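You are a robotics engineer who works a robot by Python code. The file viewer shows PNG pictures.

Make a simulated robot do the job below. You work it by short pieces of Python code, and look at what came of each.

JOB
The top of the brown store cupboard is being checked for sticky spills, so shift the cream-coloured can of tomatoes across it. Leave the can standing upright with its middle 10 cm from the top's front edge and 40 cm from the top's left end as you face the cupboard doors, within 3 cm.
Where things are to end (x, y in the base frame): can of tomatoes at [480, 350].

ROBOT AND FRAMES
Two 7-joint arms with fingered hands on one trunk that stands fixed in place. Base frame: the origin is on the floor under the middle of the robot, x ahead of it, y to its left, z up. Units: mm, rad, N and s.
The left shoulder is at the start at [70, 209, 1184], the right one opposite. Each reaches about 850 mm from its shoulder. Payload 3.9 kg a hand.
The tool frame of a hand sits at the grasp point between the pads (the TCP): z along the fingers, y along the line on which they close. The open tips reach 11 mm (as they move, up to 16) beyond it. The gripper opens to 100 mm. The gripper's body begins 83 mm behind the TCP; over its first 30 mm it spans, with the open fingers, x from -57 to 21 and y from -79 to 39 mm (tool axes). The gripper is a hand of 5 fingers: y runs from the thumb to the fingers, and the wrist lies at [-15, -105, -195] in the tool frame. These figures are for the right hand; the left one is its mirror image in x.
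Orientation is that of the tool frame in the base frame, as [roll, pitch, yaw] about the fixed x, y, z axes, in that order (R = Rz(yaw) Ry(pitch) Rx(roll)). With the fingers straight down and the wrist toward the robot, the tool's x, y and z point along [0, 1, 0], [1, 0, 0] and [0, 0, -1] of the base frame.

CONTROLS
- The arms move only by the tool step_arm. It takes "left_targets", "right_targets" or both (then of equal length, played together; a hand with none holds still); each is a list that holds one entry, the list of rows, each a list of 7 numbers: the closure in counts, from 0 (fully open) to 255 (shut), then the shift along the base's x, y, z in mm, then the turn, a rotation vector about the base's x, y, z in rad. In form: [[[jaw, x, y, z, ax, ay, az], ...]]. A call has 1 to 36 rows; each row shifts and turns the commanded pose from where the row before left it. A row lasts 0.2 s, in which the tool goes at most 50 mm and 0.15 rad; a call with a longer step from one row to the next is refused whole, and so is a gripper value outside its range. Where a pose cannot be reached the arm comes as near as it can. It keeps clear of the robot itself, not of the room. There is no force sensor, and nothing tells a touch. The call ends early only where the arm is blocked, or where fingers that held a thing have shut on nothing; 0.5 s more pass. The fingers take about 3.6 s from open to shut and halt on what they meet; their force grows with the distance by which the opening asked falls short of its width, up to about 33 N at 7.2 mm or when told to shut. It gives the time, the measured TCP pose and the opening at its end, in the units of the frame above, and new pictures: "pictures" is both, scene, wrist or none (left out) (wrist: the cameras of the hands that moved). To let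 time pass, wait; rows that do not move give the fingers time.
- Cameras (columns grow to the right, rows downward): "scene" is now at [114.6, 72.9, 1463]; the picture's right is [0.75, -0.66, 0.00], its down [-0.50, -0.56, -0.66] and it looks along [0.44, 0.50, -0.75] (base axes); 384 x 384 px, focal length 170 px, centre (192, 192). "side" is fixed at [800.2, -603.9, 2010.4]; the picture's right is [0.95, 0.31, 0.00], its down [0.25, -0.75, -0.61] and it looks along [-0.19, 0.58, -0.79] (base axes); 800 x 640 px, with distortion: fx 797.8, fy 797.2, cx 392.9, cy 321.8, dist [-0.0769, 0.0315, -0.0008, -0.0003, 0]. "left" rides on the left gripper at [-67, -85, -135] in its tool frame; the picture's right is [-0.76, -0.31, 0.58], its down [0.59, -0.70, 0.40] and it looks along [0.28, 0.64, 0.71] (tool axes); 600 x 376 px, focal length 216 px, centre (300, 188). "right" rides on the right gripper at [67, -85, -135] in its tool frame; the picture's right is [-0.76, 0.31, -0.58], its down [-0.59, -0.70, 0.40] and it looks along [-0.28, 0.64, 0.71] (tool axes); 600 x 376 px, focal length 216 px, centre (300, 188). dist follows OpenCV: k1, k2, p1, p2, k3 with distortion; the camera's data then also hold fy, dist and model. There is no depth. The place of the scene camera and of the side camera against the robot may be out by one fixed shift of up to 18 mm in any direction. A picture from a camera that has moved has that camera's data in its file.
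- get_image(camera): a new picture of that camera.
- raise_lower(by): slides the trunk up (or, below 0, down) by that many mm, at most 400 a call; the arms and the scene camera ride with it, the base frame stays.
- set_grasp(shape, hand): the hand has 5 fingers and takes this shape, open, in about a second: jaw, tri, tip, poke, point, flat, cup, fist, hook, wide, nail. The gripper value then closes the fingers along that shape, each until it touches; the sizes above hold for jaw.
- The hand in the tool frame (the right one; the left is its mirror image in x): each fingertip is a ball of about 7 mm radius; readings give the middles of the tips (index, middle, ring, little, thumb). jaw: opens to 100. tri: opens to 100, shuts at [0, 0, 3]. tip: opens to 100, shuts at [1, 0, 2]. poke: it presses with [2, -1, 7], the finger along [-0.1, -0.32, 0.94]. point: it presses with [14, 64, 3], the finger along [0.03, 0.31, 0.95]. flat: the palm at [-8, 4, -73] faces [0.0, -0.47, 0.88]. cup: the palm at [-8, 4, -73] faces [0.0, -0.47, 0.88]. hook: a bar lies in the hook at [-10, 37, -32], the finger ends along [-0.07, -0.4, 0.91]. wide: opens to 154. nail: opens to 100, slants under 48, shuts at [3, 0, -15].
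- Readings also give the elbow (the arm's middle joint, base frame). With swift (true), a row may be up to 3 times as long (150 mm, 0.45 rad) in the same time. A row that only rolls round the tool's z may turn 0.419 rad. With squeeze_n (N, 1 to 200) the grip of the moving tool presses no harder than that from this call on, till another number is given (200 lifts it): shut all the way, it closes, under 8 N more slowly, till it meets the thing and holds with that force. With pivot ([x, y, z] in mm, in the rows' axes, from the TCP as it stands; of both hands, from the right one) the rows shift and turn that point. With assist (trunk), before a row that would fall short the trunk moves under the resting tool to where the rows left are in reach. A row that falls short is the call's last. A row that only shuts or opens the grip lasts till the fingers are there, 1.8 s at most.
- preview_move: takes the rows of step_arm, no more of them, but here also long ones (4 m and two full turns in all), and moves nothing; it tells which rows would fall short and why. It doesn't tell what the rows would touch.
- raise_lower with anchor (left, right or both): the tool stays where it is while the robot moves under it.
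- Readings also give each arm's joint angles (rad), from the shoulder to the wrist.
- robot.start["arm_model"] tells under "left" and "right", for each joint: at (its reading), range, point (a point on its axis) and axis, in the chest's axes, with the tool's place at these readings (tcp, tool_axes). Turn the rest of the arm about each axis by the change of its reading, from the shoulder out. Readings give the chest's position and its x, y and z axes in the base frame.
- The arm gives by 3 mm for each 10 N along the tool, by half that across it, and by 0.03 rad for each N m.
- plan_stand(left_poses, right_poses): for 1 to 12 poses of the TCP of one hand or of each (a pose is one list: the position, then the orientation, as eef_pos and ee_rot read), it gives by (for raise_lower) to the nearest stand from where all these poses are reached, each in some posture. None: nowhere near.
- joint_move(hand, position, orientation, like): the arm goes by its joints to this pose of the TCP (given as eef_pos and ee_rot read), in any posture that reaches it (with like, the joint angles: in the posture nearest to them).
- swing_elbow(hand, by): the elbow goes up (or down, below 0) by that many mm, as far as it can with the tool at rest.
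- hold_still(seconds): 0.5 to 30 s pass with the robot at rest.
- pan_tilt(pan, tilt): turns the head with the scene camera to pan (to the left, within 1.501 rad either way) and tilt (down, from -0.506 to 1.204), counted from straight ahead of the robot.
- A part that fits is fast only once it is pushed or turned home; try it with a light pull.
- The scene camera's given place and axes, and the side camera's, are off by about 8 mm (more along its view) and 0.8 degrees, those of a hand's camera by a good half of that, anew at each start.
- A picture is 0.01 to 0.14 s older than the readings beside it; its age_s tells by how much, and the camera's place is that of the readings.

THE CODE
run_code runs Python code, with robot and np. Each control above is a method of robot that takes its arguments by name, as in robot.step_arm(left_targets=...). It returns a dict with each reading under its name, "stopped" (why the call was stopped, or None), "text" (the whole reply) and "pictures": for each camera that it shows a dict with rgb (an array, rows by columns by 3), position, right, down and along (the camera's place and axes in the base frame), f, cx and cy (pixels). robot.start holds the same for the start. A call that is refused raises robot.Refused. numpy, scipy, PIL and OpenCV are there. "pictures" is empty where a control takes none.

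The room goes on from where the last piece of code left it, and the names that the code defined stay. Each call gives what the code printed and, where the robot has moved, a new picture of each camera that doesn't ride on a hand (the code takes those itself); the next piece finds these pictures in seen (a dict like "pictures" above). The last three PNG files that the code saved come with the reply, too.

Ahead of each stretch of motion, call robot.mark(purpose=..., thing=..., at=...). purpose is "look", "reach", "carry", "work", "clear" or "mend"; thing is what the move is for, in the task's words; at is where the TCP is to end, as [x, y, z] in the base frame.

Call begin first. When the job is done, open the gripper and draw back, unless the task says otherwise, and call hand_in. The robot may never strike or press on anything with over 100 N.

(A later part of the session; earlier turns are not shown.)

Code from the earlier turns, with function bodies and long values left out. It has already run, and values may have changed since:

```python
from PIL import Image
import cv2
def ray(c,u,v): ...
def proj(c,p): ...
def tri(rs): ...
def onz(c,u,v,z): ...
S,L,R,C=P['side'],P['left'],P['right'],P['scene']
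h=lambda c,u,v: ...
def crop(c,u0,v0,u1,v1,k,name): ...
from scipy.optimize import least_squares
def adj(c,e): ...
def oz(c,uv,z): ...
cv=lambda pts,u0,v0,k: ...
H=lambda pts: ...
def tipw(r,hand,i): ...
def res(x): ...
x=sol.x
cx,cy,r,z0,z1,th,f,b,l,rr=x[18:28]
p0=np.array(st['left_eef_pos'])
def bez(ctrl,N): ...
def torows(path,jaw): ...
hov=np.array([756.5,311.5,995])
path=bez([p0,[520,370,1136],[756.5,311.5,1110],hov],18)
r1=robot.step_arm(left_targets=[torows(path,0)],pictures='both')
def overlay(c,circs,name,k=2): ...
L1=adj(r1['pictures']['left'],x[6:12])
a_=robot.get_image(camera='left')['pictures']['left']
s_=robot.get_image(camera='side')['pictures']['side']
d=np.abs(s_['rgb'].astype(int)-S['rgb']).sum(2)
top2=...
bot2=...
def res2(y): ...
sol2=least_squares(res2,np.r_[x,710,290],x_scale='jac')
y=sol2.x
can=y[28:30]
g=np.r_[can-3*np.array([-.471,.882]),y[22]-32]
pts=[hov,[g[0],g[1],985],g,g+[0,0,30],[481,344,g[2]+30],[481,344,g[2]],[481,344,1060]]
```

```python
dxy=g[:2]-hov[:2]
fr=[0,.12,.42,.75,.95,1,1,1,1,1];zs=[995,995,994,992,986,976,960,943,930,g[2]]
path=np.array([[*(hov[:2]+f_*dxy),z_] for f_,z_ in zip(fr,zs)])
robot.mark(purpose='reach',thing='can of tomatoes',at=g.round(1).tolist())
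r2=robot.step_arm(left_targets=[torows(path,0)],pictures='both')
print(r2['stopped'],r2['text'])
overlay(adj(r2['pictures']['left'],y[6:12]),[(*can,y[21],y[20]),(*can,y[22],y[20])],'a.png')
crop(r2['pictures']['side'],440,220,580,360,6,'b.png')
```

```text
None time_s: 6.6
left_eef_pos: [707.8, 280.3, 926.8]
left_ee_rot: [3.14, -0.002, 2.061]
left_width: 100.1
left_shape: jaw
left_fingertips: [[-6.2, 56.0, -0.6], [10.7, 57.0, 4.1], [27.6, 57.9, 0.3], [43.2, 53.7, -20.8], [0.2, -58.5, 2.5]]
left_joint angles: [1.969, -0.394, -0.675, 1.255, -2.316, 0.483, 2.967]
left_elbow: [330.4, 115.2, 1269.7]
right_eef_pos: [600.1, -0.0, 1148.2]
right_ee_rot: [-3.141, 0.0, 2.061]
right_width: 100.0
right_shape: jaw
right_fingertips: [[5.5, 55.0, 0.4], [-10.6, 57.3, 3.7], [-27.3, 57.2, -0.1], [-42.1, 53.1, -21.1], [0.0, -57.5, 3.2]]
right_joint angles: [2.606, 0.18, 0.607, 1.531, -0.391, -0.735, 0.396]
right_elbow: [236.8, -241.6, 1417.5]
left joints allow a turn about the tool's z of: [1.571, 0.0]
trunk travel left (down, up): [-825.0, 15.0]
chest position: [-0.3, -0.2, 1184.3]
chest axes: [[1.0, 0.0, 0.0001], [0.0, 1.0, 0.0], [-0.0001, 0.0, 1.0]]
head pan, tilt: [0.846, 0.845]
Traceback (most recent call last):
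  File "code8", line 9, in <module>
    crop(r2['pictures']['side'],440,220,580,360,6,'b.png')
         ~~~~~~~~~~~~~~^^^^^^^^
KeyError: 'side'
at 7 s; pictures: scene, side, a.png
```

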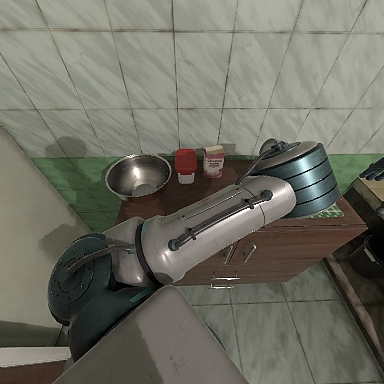

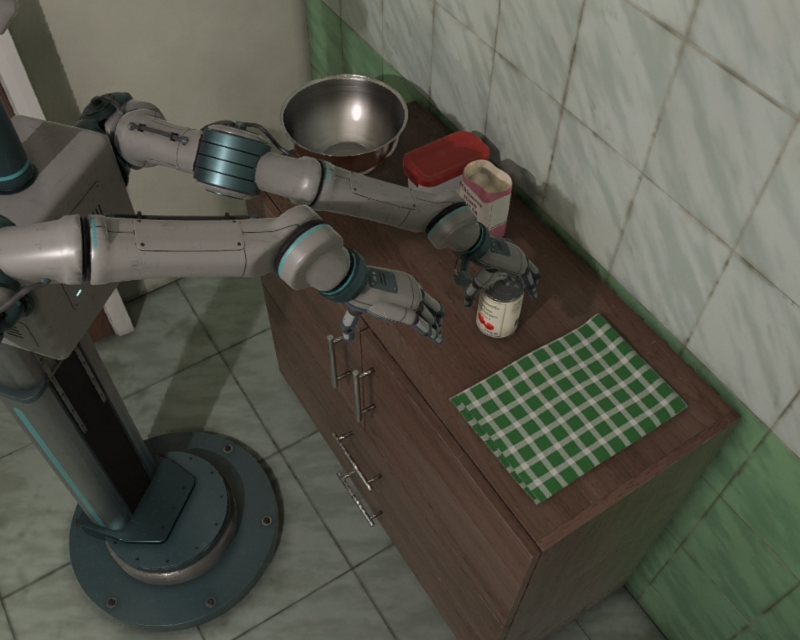

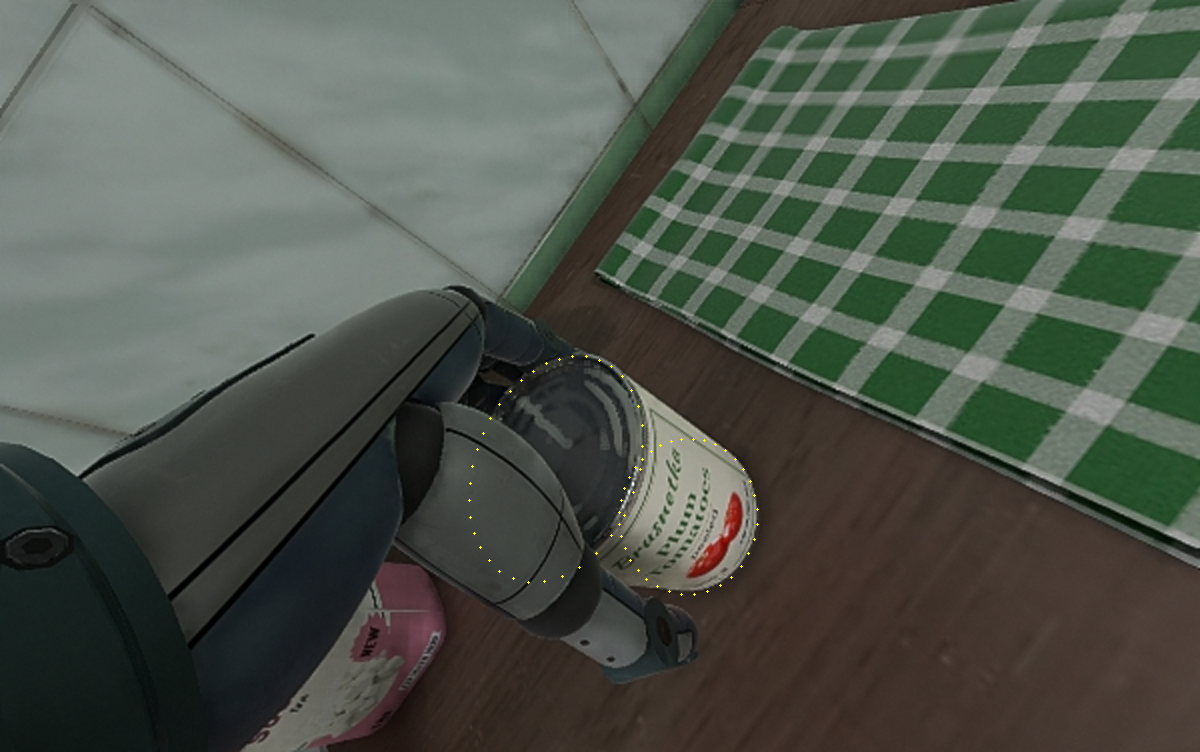

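```python
r3=robot.step_arm(left_targets=[[[255,0,0,0,0,0,0]]],pictures='wrist')
print(r3['stopped'],r3['text'])
overlay(adj(r3['pictures']['left'],y[6:12]),[(*can,y[21],y[20]),(*can,y[22],y[20])],'a.png')
crop(robot.get_image(camera='side')['pictures']['side'],440,220,580,360,6,'b.png')
crop(robot.get_image(camera='right')['pictures']['right'],90,0,270,160,5,'c.png')
```

```text
None time_s: 8.5
left_eef_pos: [706.6, 280.4, 927.1]
left_ee_rot: [-3.137, -0.001, 2.061]
left_width: 64.9
left_shape: jaw
left_fingertips: [[-6.3, 45.7, 2.6], [11.2, 40.6, 4.7], [26.8, 41.7, 1.4], [43.5, 42.6, -16.2], [-0.1, -41.6, 3.6]]
left_joint angles: [1.969, -0.394, -0.677, 1.253, -2.321, 0.496, 2.967]
left_elbow: [330.4, 115.2, 1269.7]
right_eef_pos: [599.7, -0.2, 1148.4]
right_ee_rot: [-3.141, 0.0, 2.061]
right_width: 100.0
right_shape: jaw
right_fingertips: [[5.5, 55.0, 0.4], [-10.6, 57.3, 3.7], [-27.3, 57.2, -0.1], [-42.1, 53.1, -21.1], [0.0, -57.5, 3.2]]
right_joint angles: [2.606, 0.18, 0.607, 1.531, -0.391, -0.733, 0.396]
right_elbow: [232.7, -246.0, 1414.3]
left joints allow a turn about the tool's z of: [1.571, 0.0]
trunk travel left (down, up): [-825.0, 15.0]
chest position: [-0.7, -0.4, 1184.3]
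chest axes: [[1.0, 0.0, 0.0005], [0.0, 1.0, 0.0002], [-0.0005, -0.0002, 1.0]]
head pan, tilt: [0.846, 0.845]
at 9 s; pictures: scene, side, a.png, b.png, c.png
```

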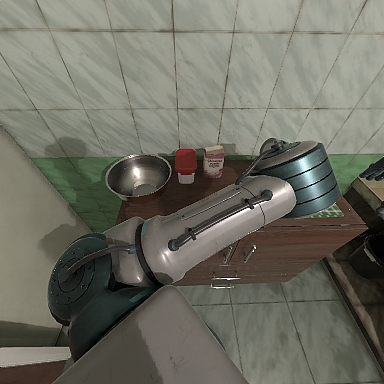

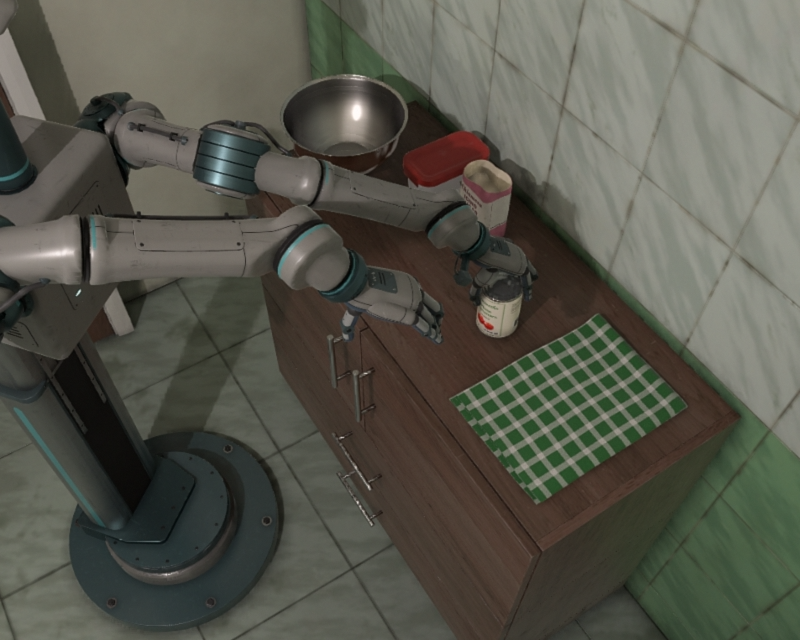

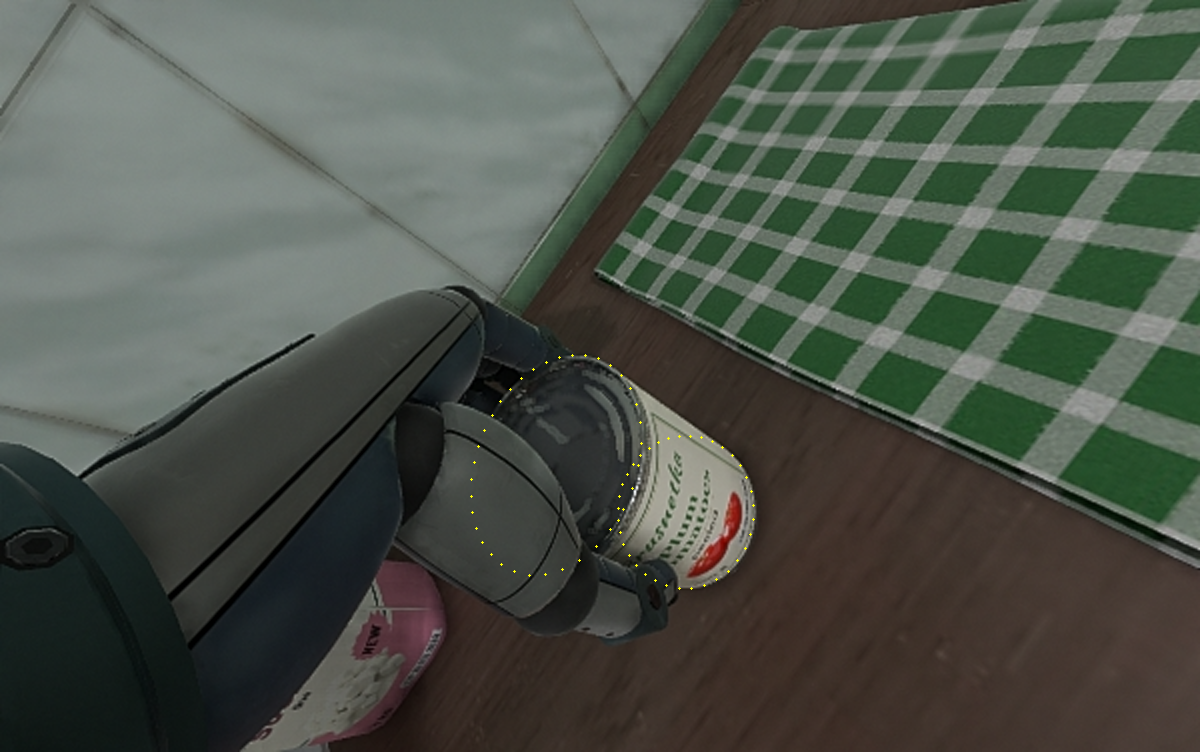

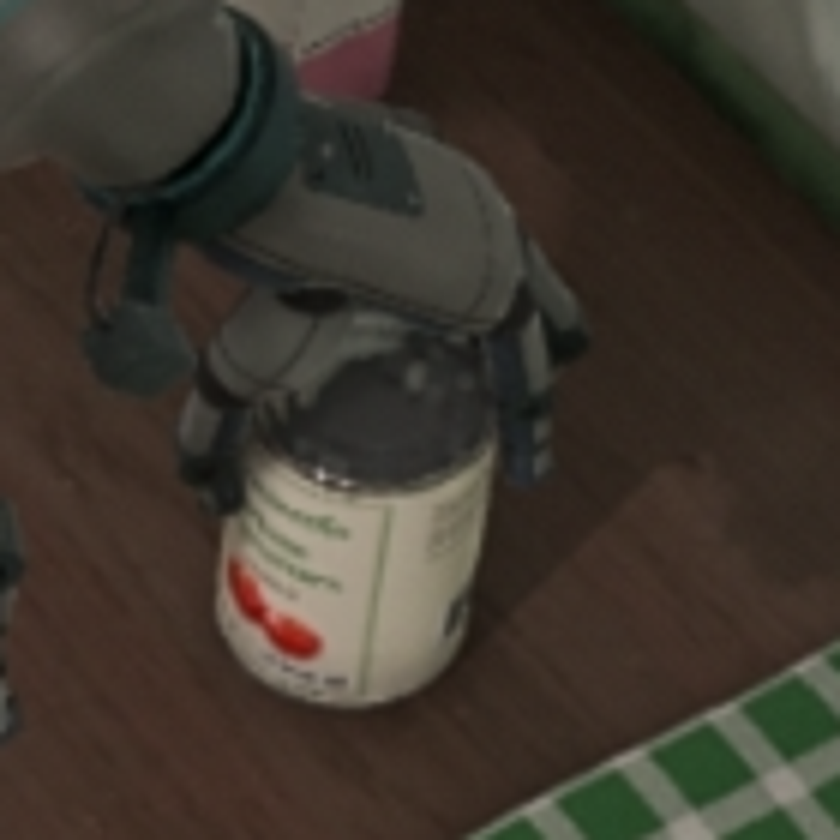

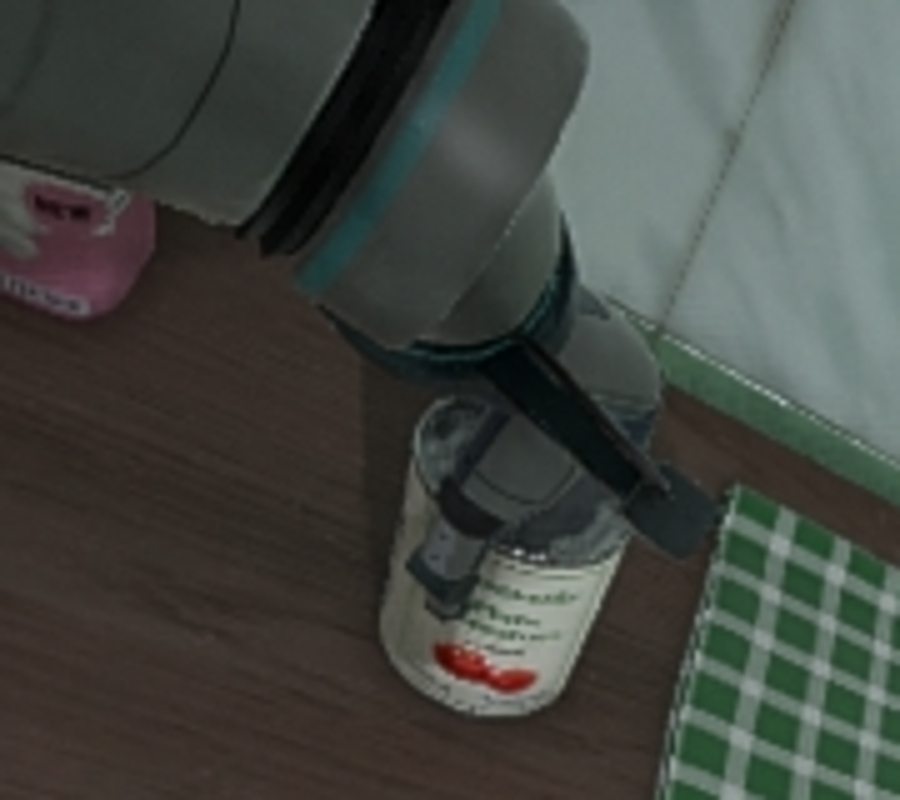

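```python
end=np.array([481.5,346,g[2]+12])
path=bez([g,g+[0,0,65],[end[0],end[1],g[2]+65],end],14)
rows=torows(path,255)
pv=robot.preview_move(left_targets=[rows]);print(pv['text'])
if 'every row is in reach' in pv['text']:
    robot.mark(purpose='carry',thing='can of tomatoes',at=[481.5,346,round(g[2],1)])
    r4=robot.step_arm(left_targets=[rows],pictures='wrist')
    print(r4['stopped'],r4['text'])
    dd=np.array(r4['left_eef_pos'])-r3['left_eef_pos']
    overlay(adj(r4['pictures']['left'],y[6:12]),[(*(can+dd[:2]),y[21]+dd[2],y[20]),(*(can+dd[:2]),y[22]+dd[2],y[20])],'a.png')
```

```text
every row is in reach
left fingertips at the last pose, as now bent (base frame): [[524.0, 362.0, 935.0], [512.0, 375.0, 934.0], [506.0, 390.0, 937.0], [498.0, 404.0, 953.0], [445.0, 326.0, 933.0]]
None time_s: 11.8
left_eef_pos: [481.5, 344.8, 937.5]
left_ee_rot: [3.139, 0.0, 2.062]
left_width: 63.5
left_shape: jaw
left_fingertips: [[-6.3, 45.7, 2.6], [11.4, 38.7, 3.2], [27.3, 38.4, 1.3], [43.3, 38.9, -14.0], [-1.4, -42.6, 4.3]]
left_joint angles: [2.712, 0.262, -0.241, 2.229, -2.314, -0.346, 2.559]
left_elbow: [212.4, 289.5, 1424.7]
right_eef_pos: [600.6, 0.4, 1148.4]
right_ee_rot: [-3.141, 0.0, 2.061]
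right_width: 100.0
right_shape: jaw
right_fingertips: [[5.5, 55.0, 0.4], [-10.6, 57.3, 3.7], [-27.3, 57.2, -0.1], [-42.1, 53.1, -21.1], [0.0, -57.5, 3.2]]
right_joint angles: [2.606, 0.18, 0.607, 1.531, -0.393, -0.733, 0.396]
right_elbow: [236.2, -244.3, 1417.7]
left joints allow a turn about the tool's z of: [2.618, -0.349]
trunk travel left (down, up): [-825.0, 15.0]
chest position: [0.2, 0.1, 1184.7]
chest axes: [[1.0, 0.0, -0.0004], [0.0, 1.0, -0.0003], [0.0004, 0.0003, 1.0]]
head pan, tilt: [0.846, 0.845]
at 12 s; pictures: scene, side, a.png
```

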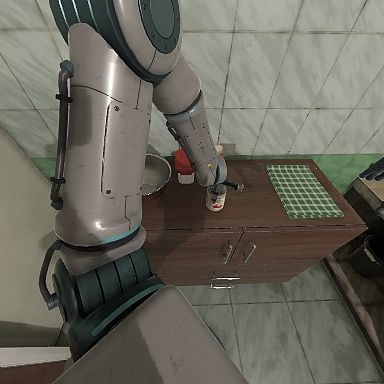

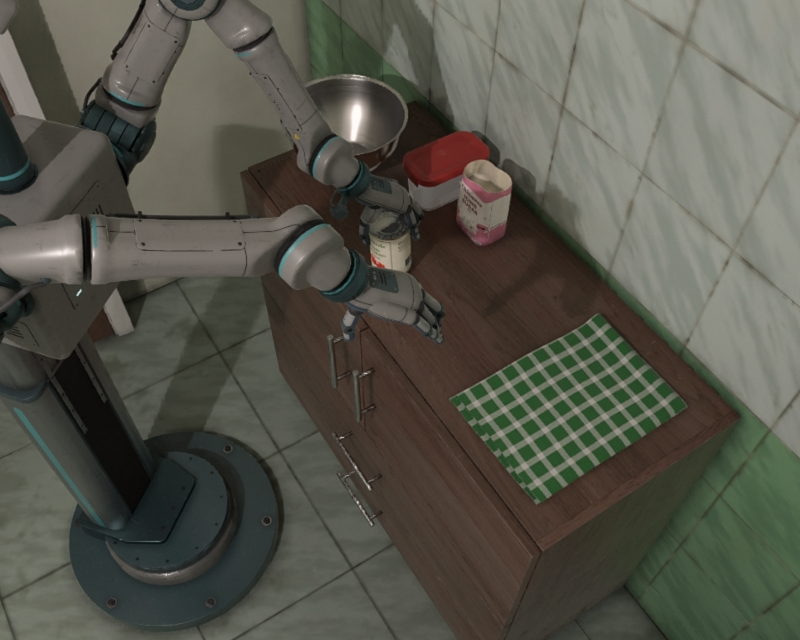

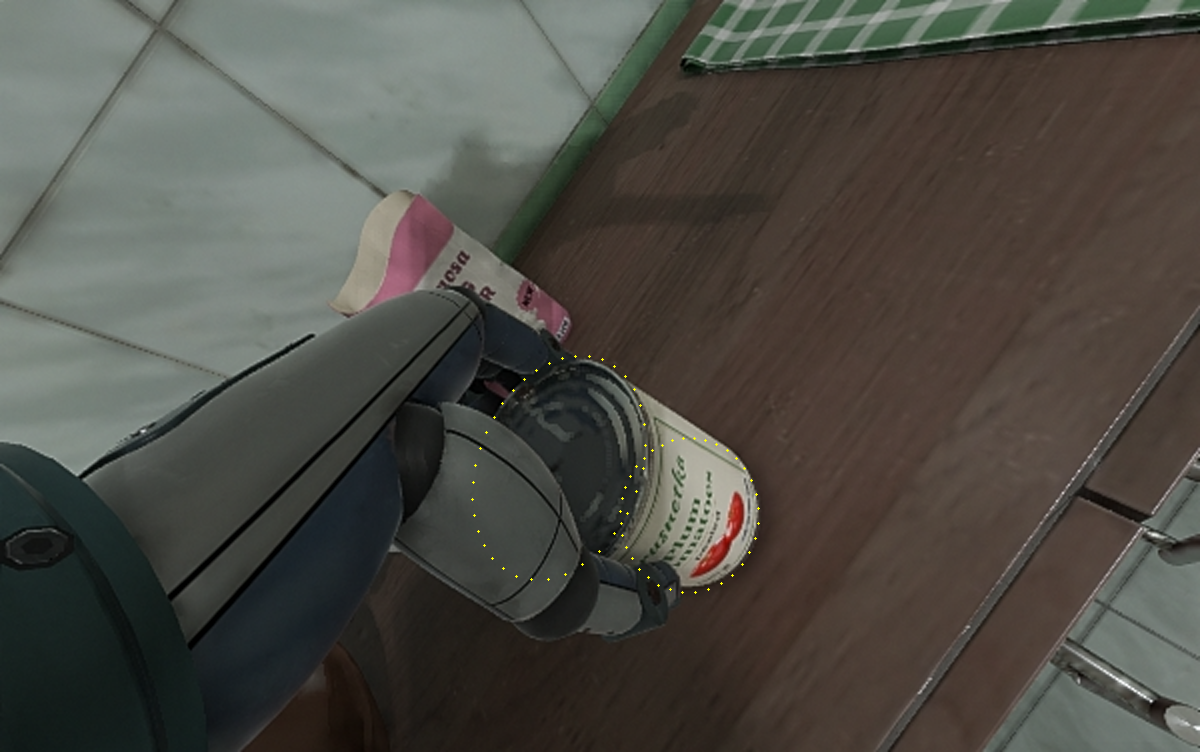

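```python
r5=robot.step_arm(left_targets=[[[255,0,0,-5,0,0,0],[255,0,0,-4,0,0,0],[255,0,0,-2.5,0,0,0]]])
print(r5['stopped'],r5['left_eef_pos'],r5['left_width'])
robot.mark(purpose='clear',thing='can of tomatoes',at=[481.5,346,1075])
r6=robot.step_arm(left_targets=[[[0,0,0,0,0,0,0]]])
print(r6['stopped'],r6['left_eef_pos'],r6['left_width'])
if r6['left_width']>92:
    r7=robot.step_arm(left_targets=[torows(bez([[0,0,0],[0,0,150]],8),0)],pictures='wrist')
    print(r7['stopped'],r7['text'])
    overlay(adj(r7['pictures']['left'],y[6:12]),[(480,350,y[21],y[20]),(480,350,y[22],y[20])],'a.png')
    overlay(adj(robot.get_image(camera='side')['pictures']['side'],y[0:6]),[(480,350,y[21],y[20]),(480,350,y[22],y[20])],'b.png')
```

```text
None [482.6, 345.4, 928.5] 63.8
None [482.4, 345.3, 925.2] 99.6
None time_s: 16.1
left_eef_pos: [481.2, 345.1, 1077.0]
left_ee_rot: [3.139, 0.0, 2.062]
left_width: 99.4
left_shape: jaw
left_fingertips: [[-5.9, 56.1, -0.6], [11.2, 57.3, 3.5], [27.5, 56.7, 0.5], [42.8, 53.1, -20.9], [0.0, -58.2, 3.4]]
left_joint angles: [2.92, -0.325, -0.469, 2.201, -2.32, 0.387, 2.443]
left_elbow: [156.8, 130.0, 1450.9]
right_eef_pos: [599.2, 0.8, 1149.0]
right_ee_rot: [-3.141, 0.0, 2.061]
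right_width: 100.0
right_shape: jaw
right_fingertips: [[5.5, 55.0, 0.4], [-10.6, 57.3, 3.7], [-27.3, 57.2, -0.1], [-42.1, 53.1, -21.1], [0.0, -57.5, 3.2]]
right_joint angles: [2.608, 0.18, 0.607, 1.529, -0.391, -0.737, 0.396]
right_elbow: [237.4, -244.0, 1416.5]
left joints allow a turn about the tool's z of: [1.92, 0.0]
trunk travel left (down, up): [-825.0, 15.0]
chest position: [0.2, -0.8, 1182.5]
chest axes: [[1.0, 0.0, 0.0001], [0.0, 1.0, -0.0001], [-0.0001, 0.0001, 1.0]]
head pan, tilt: [0.846, 0.845]
at 16 s; pictures: scene, side, a.png, b.png
```

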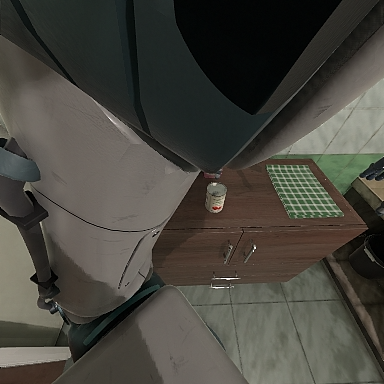

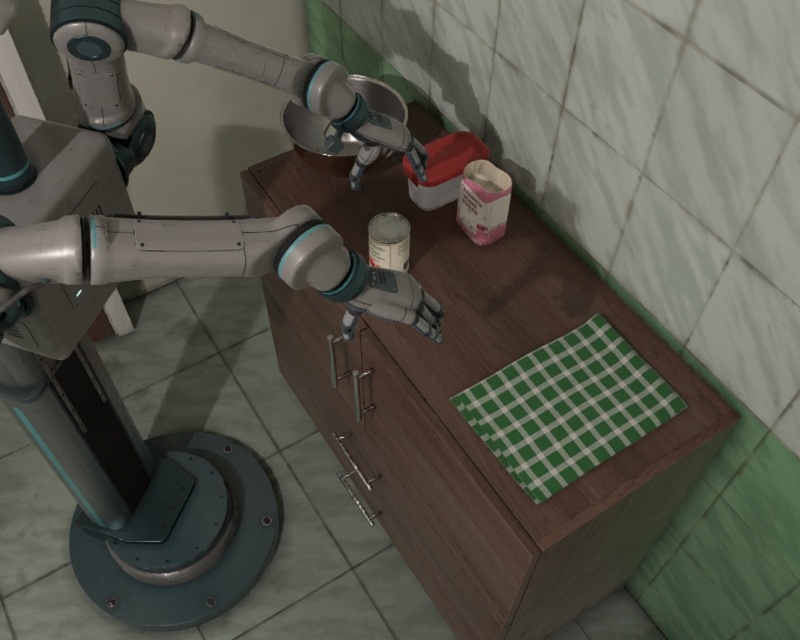

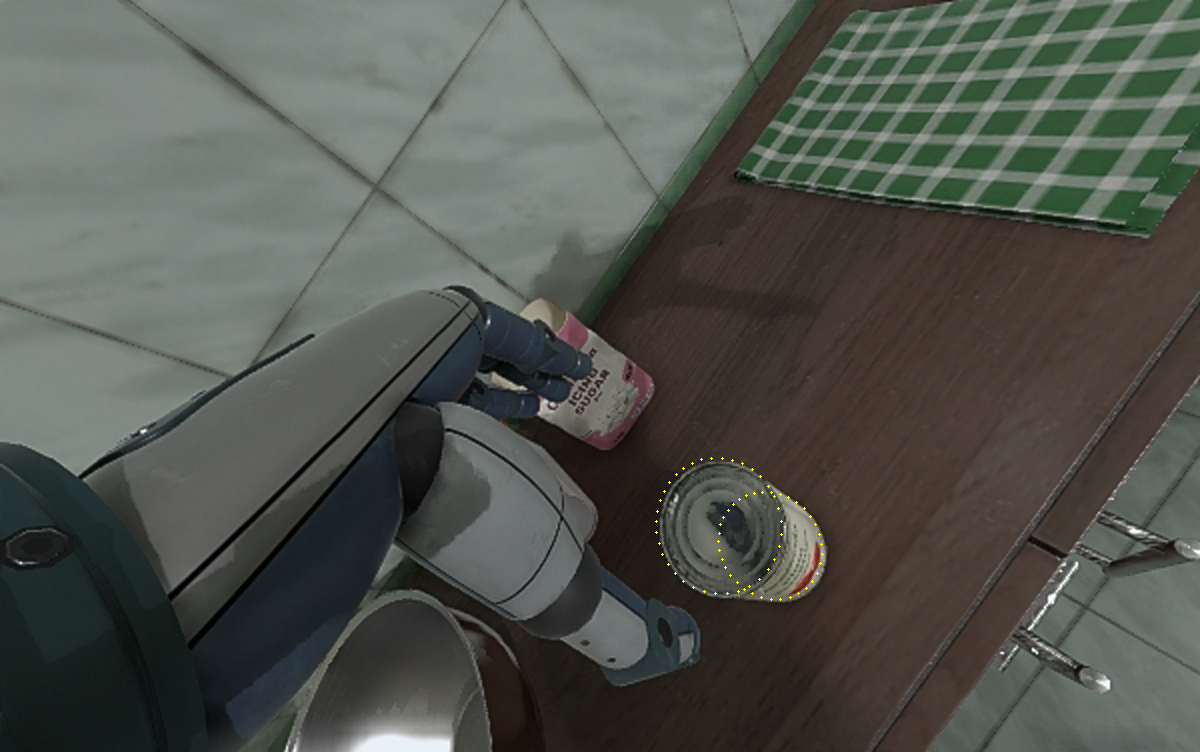

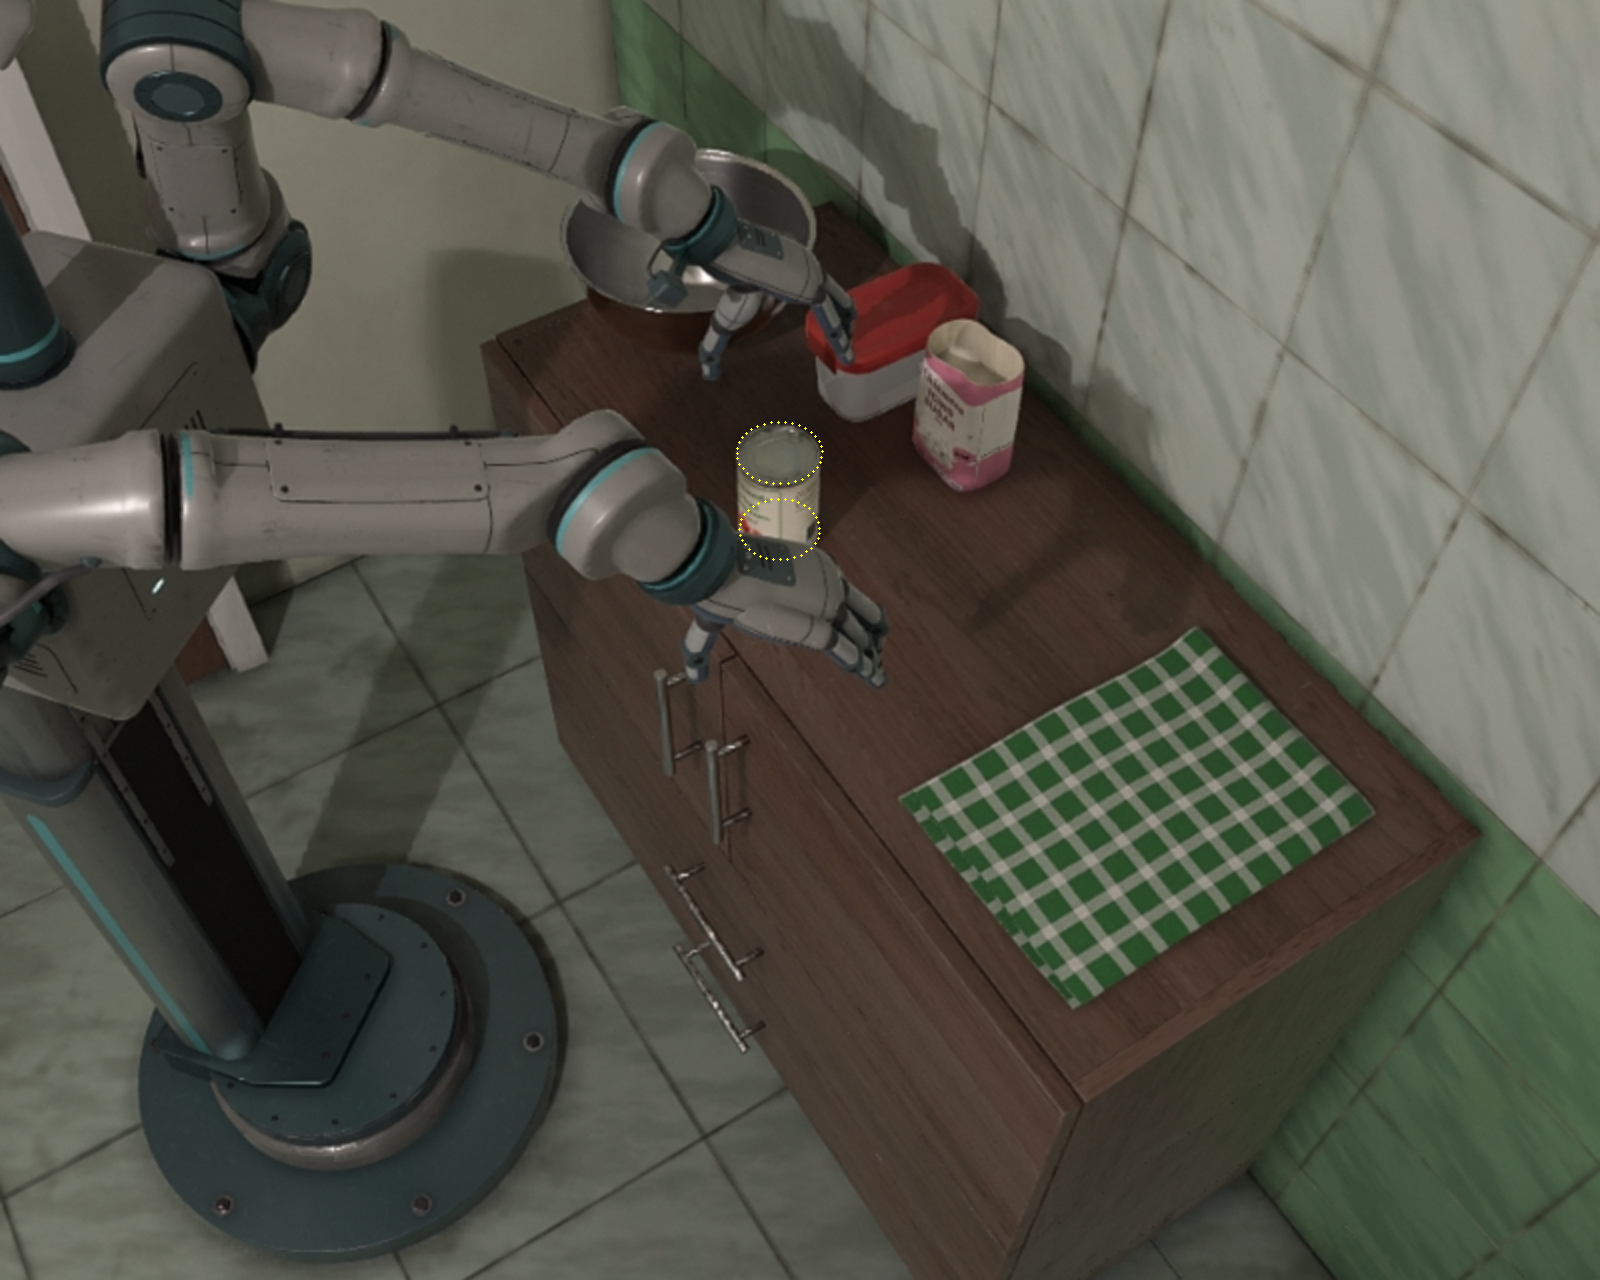

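Request:
hand_in()

```text
Handed in.
```

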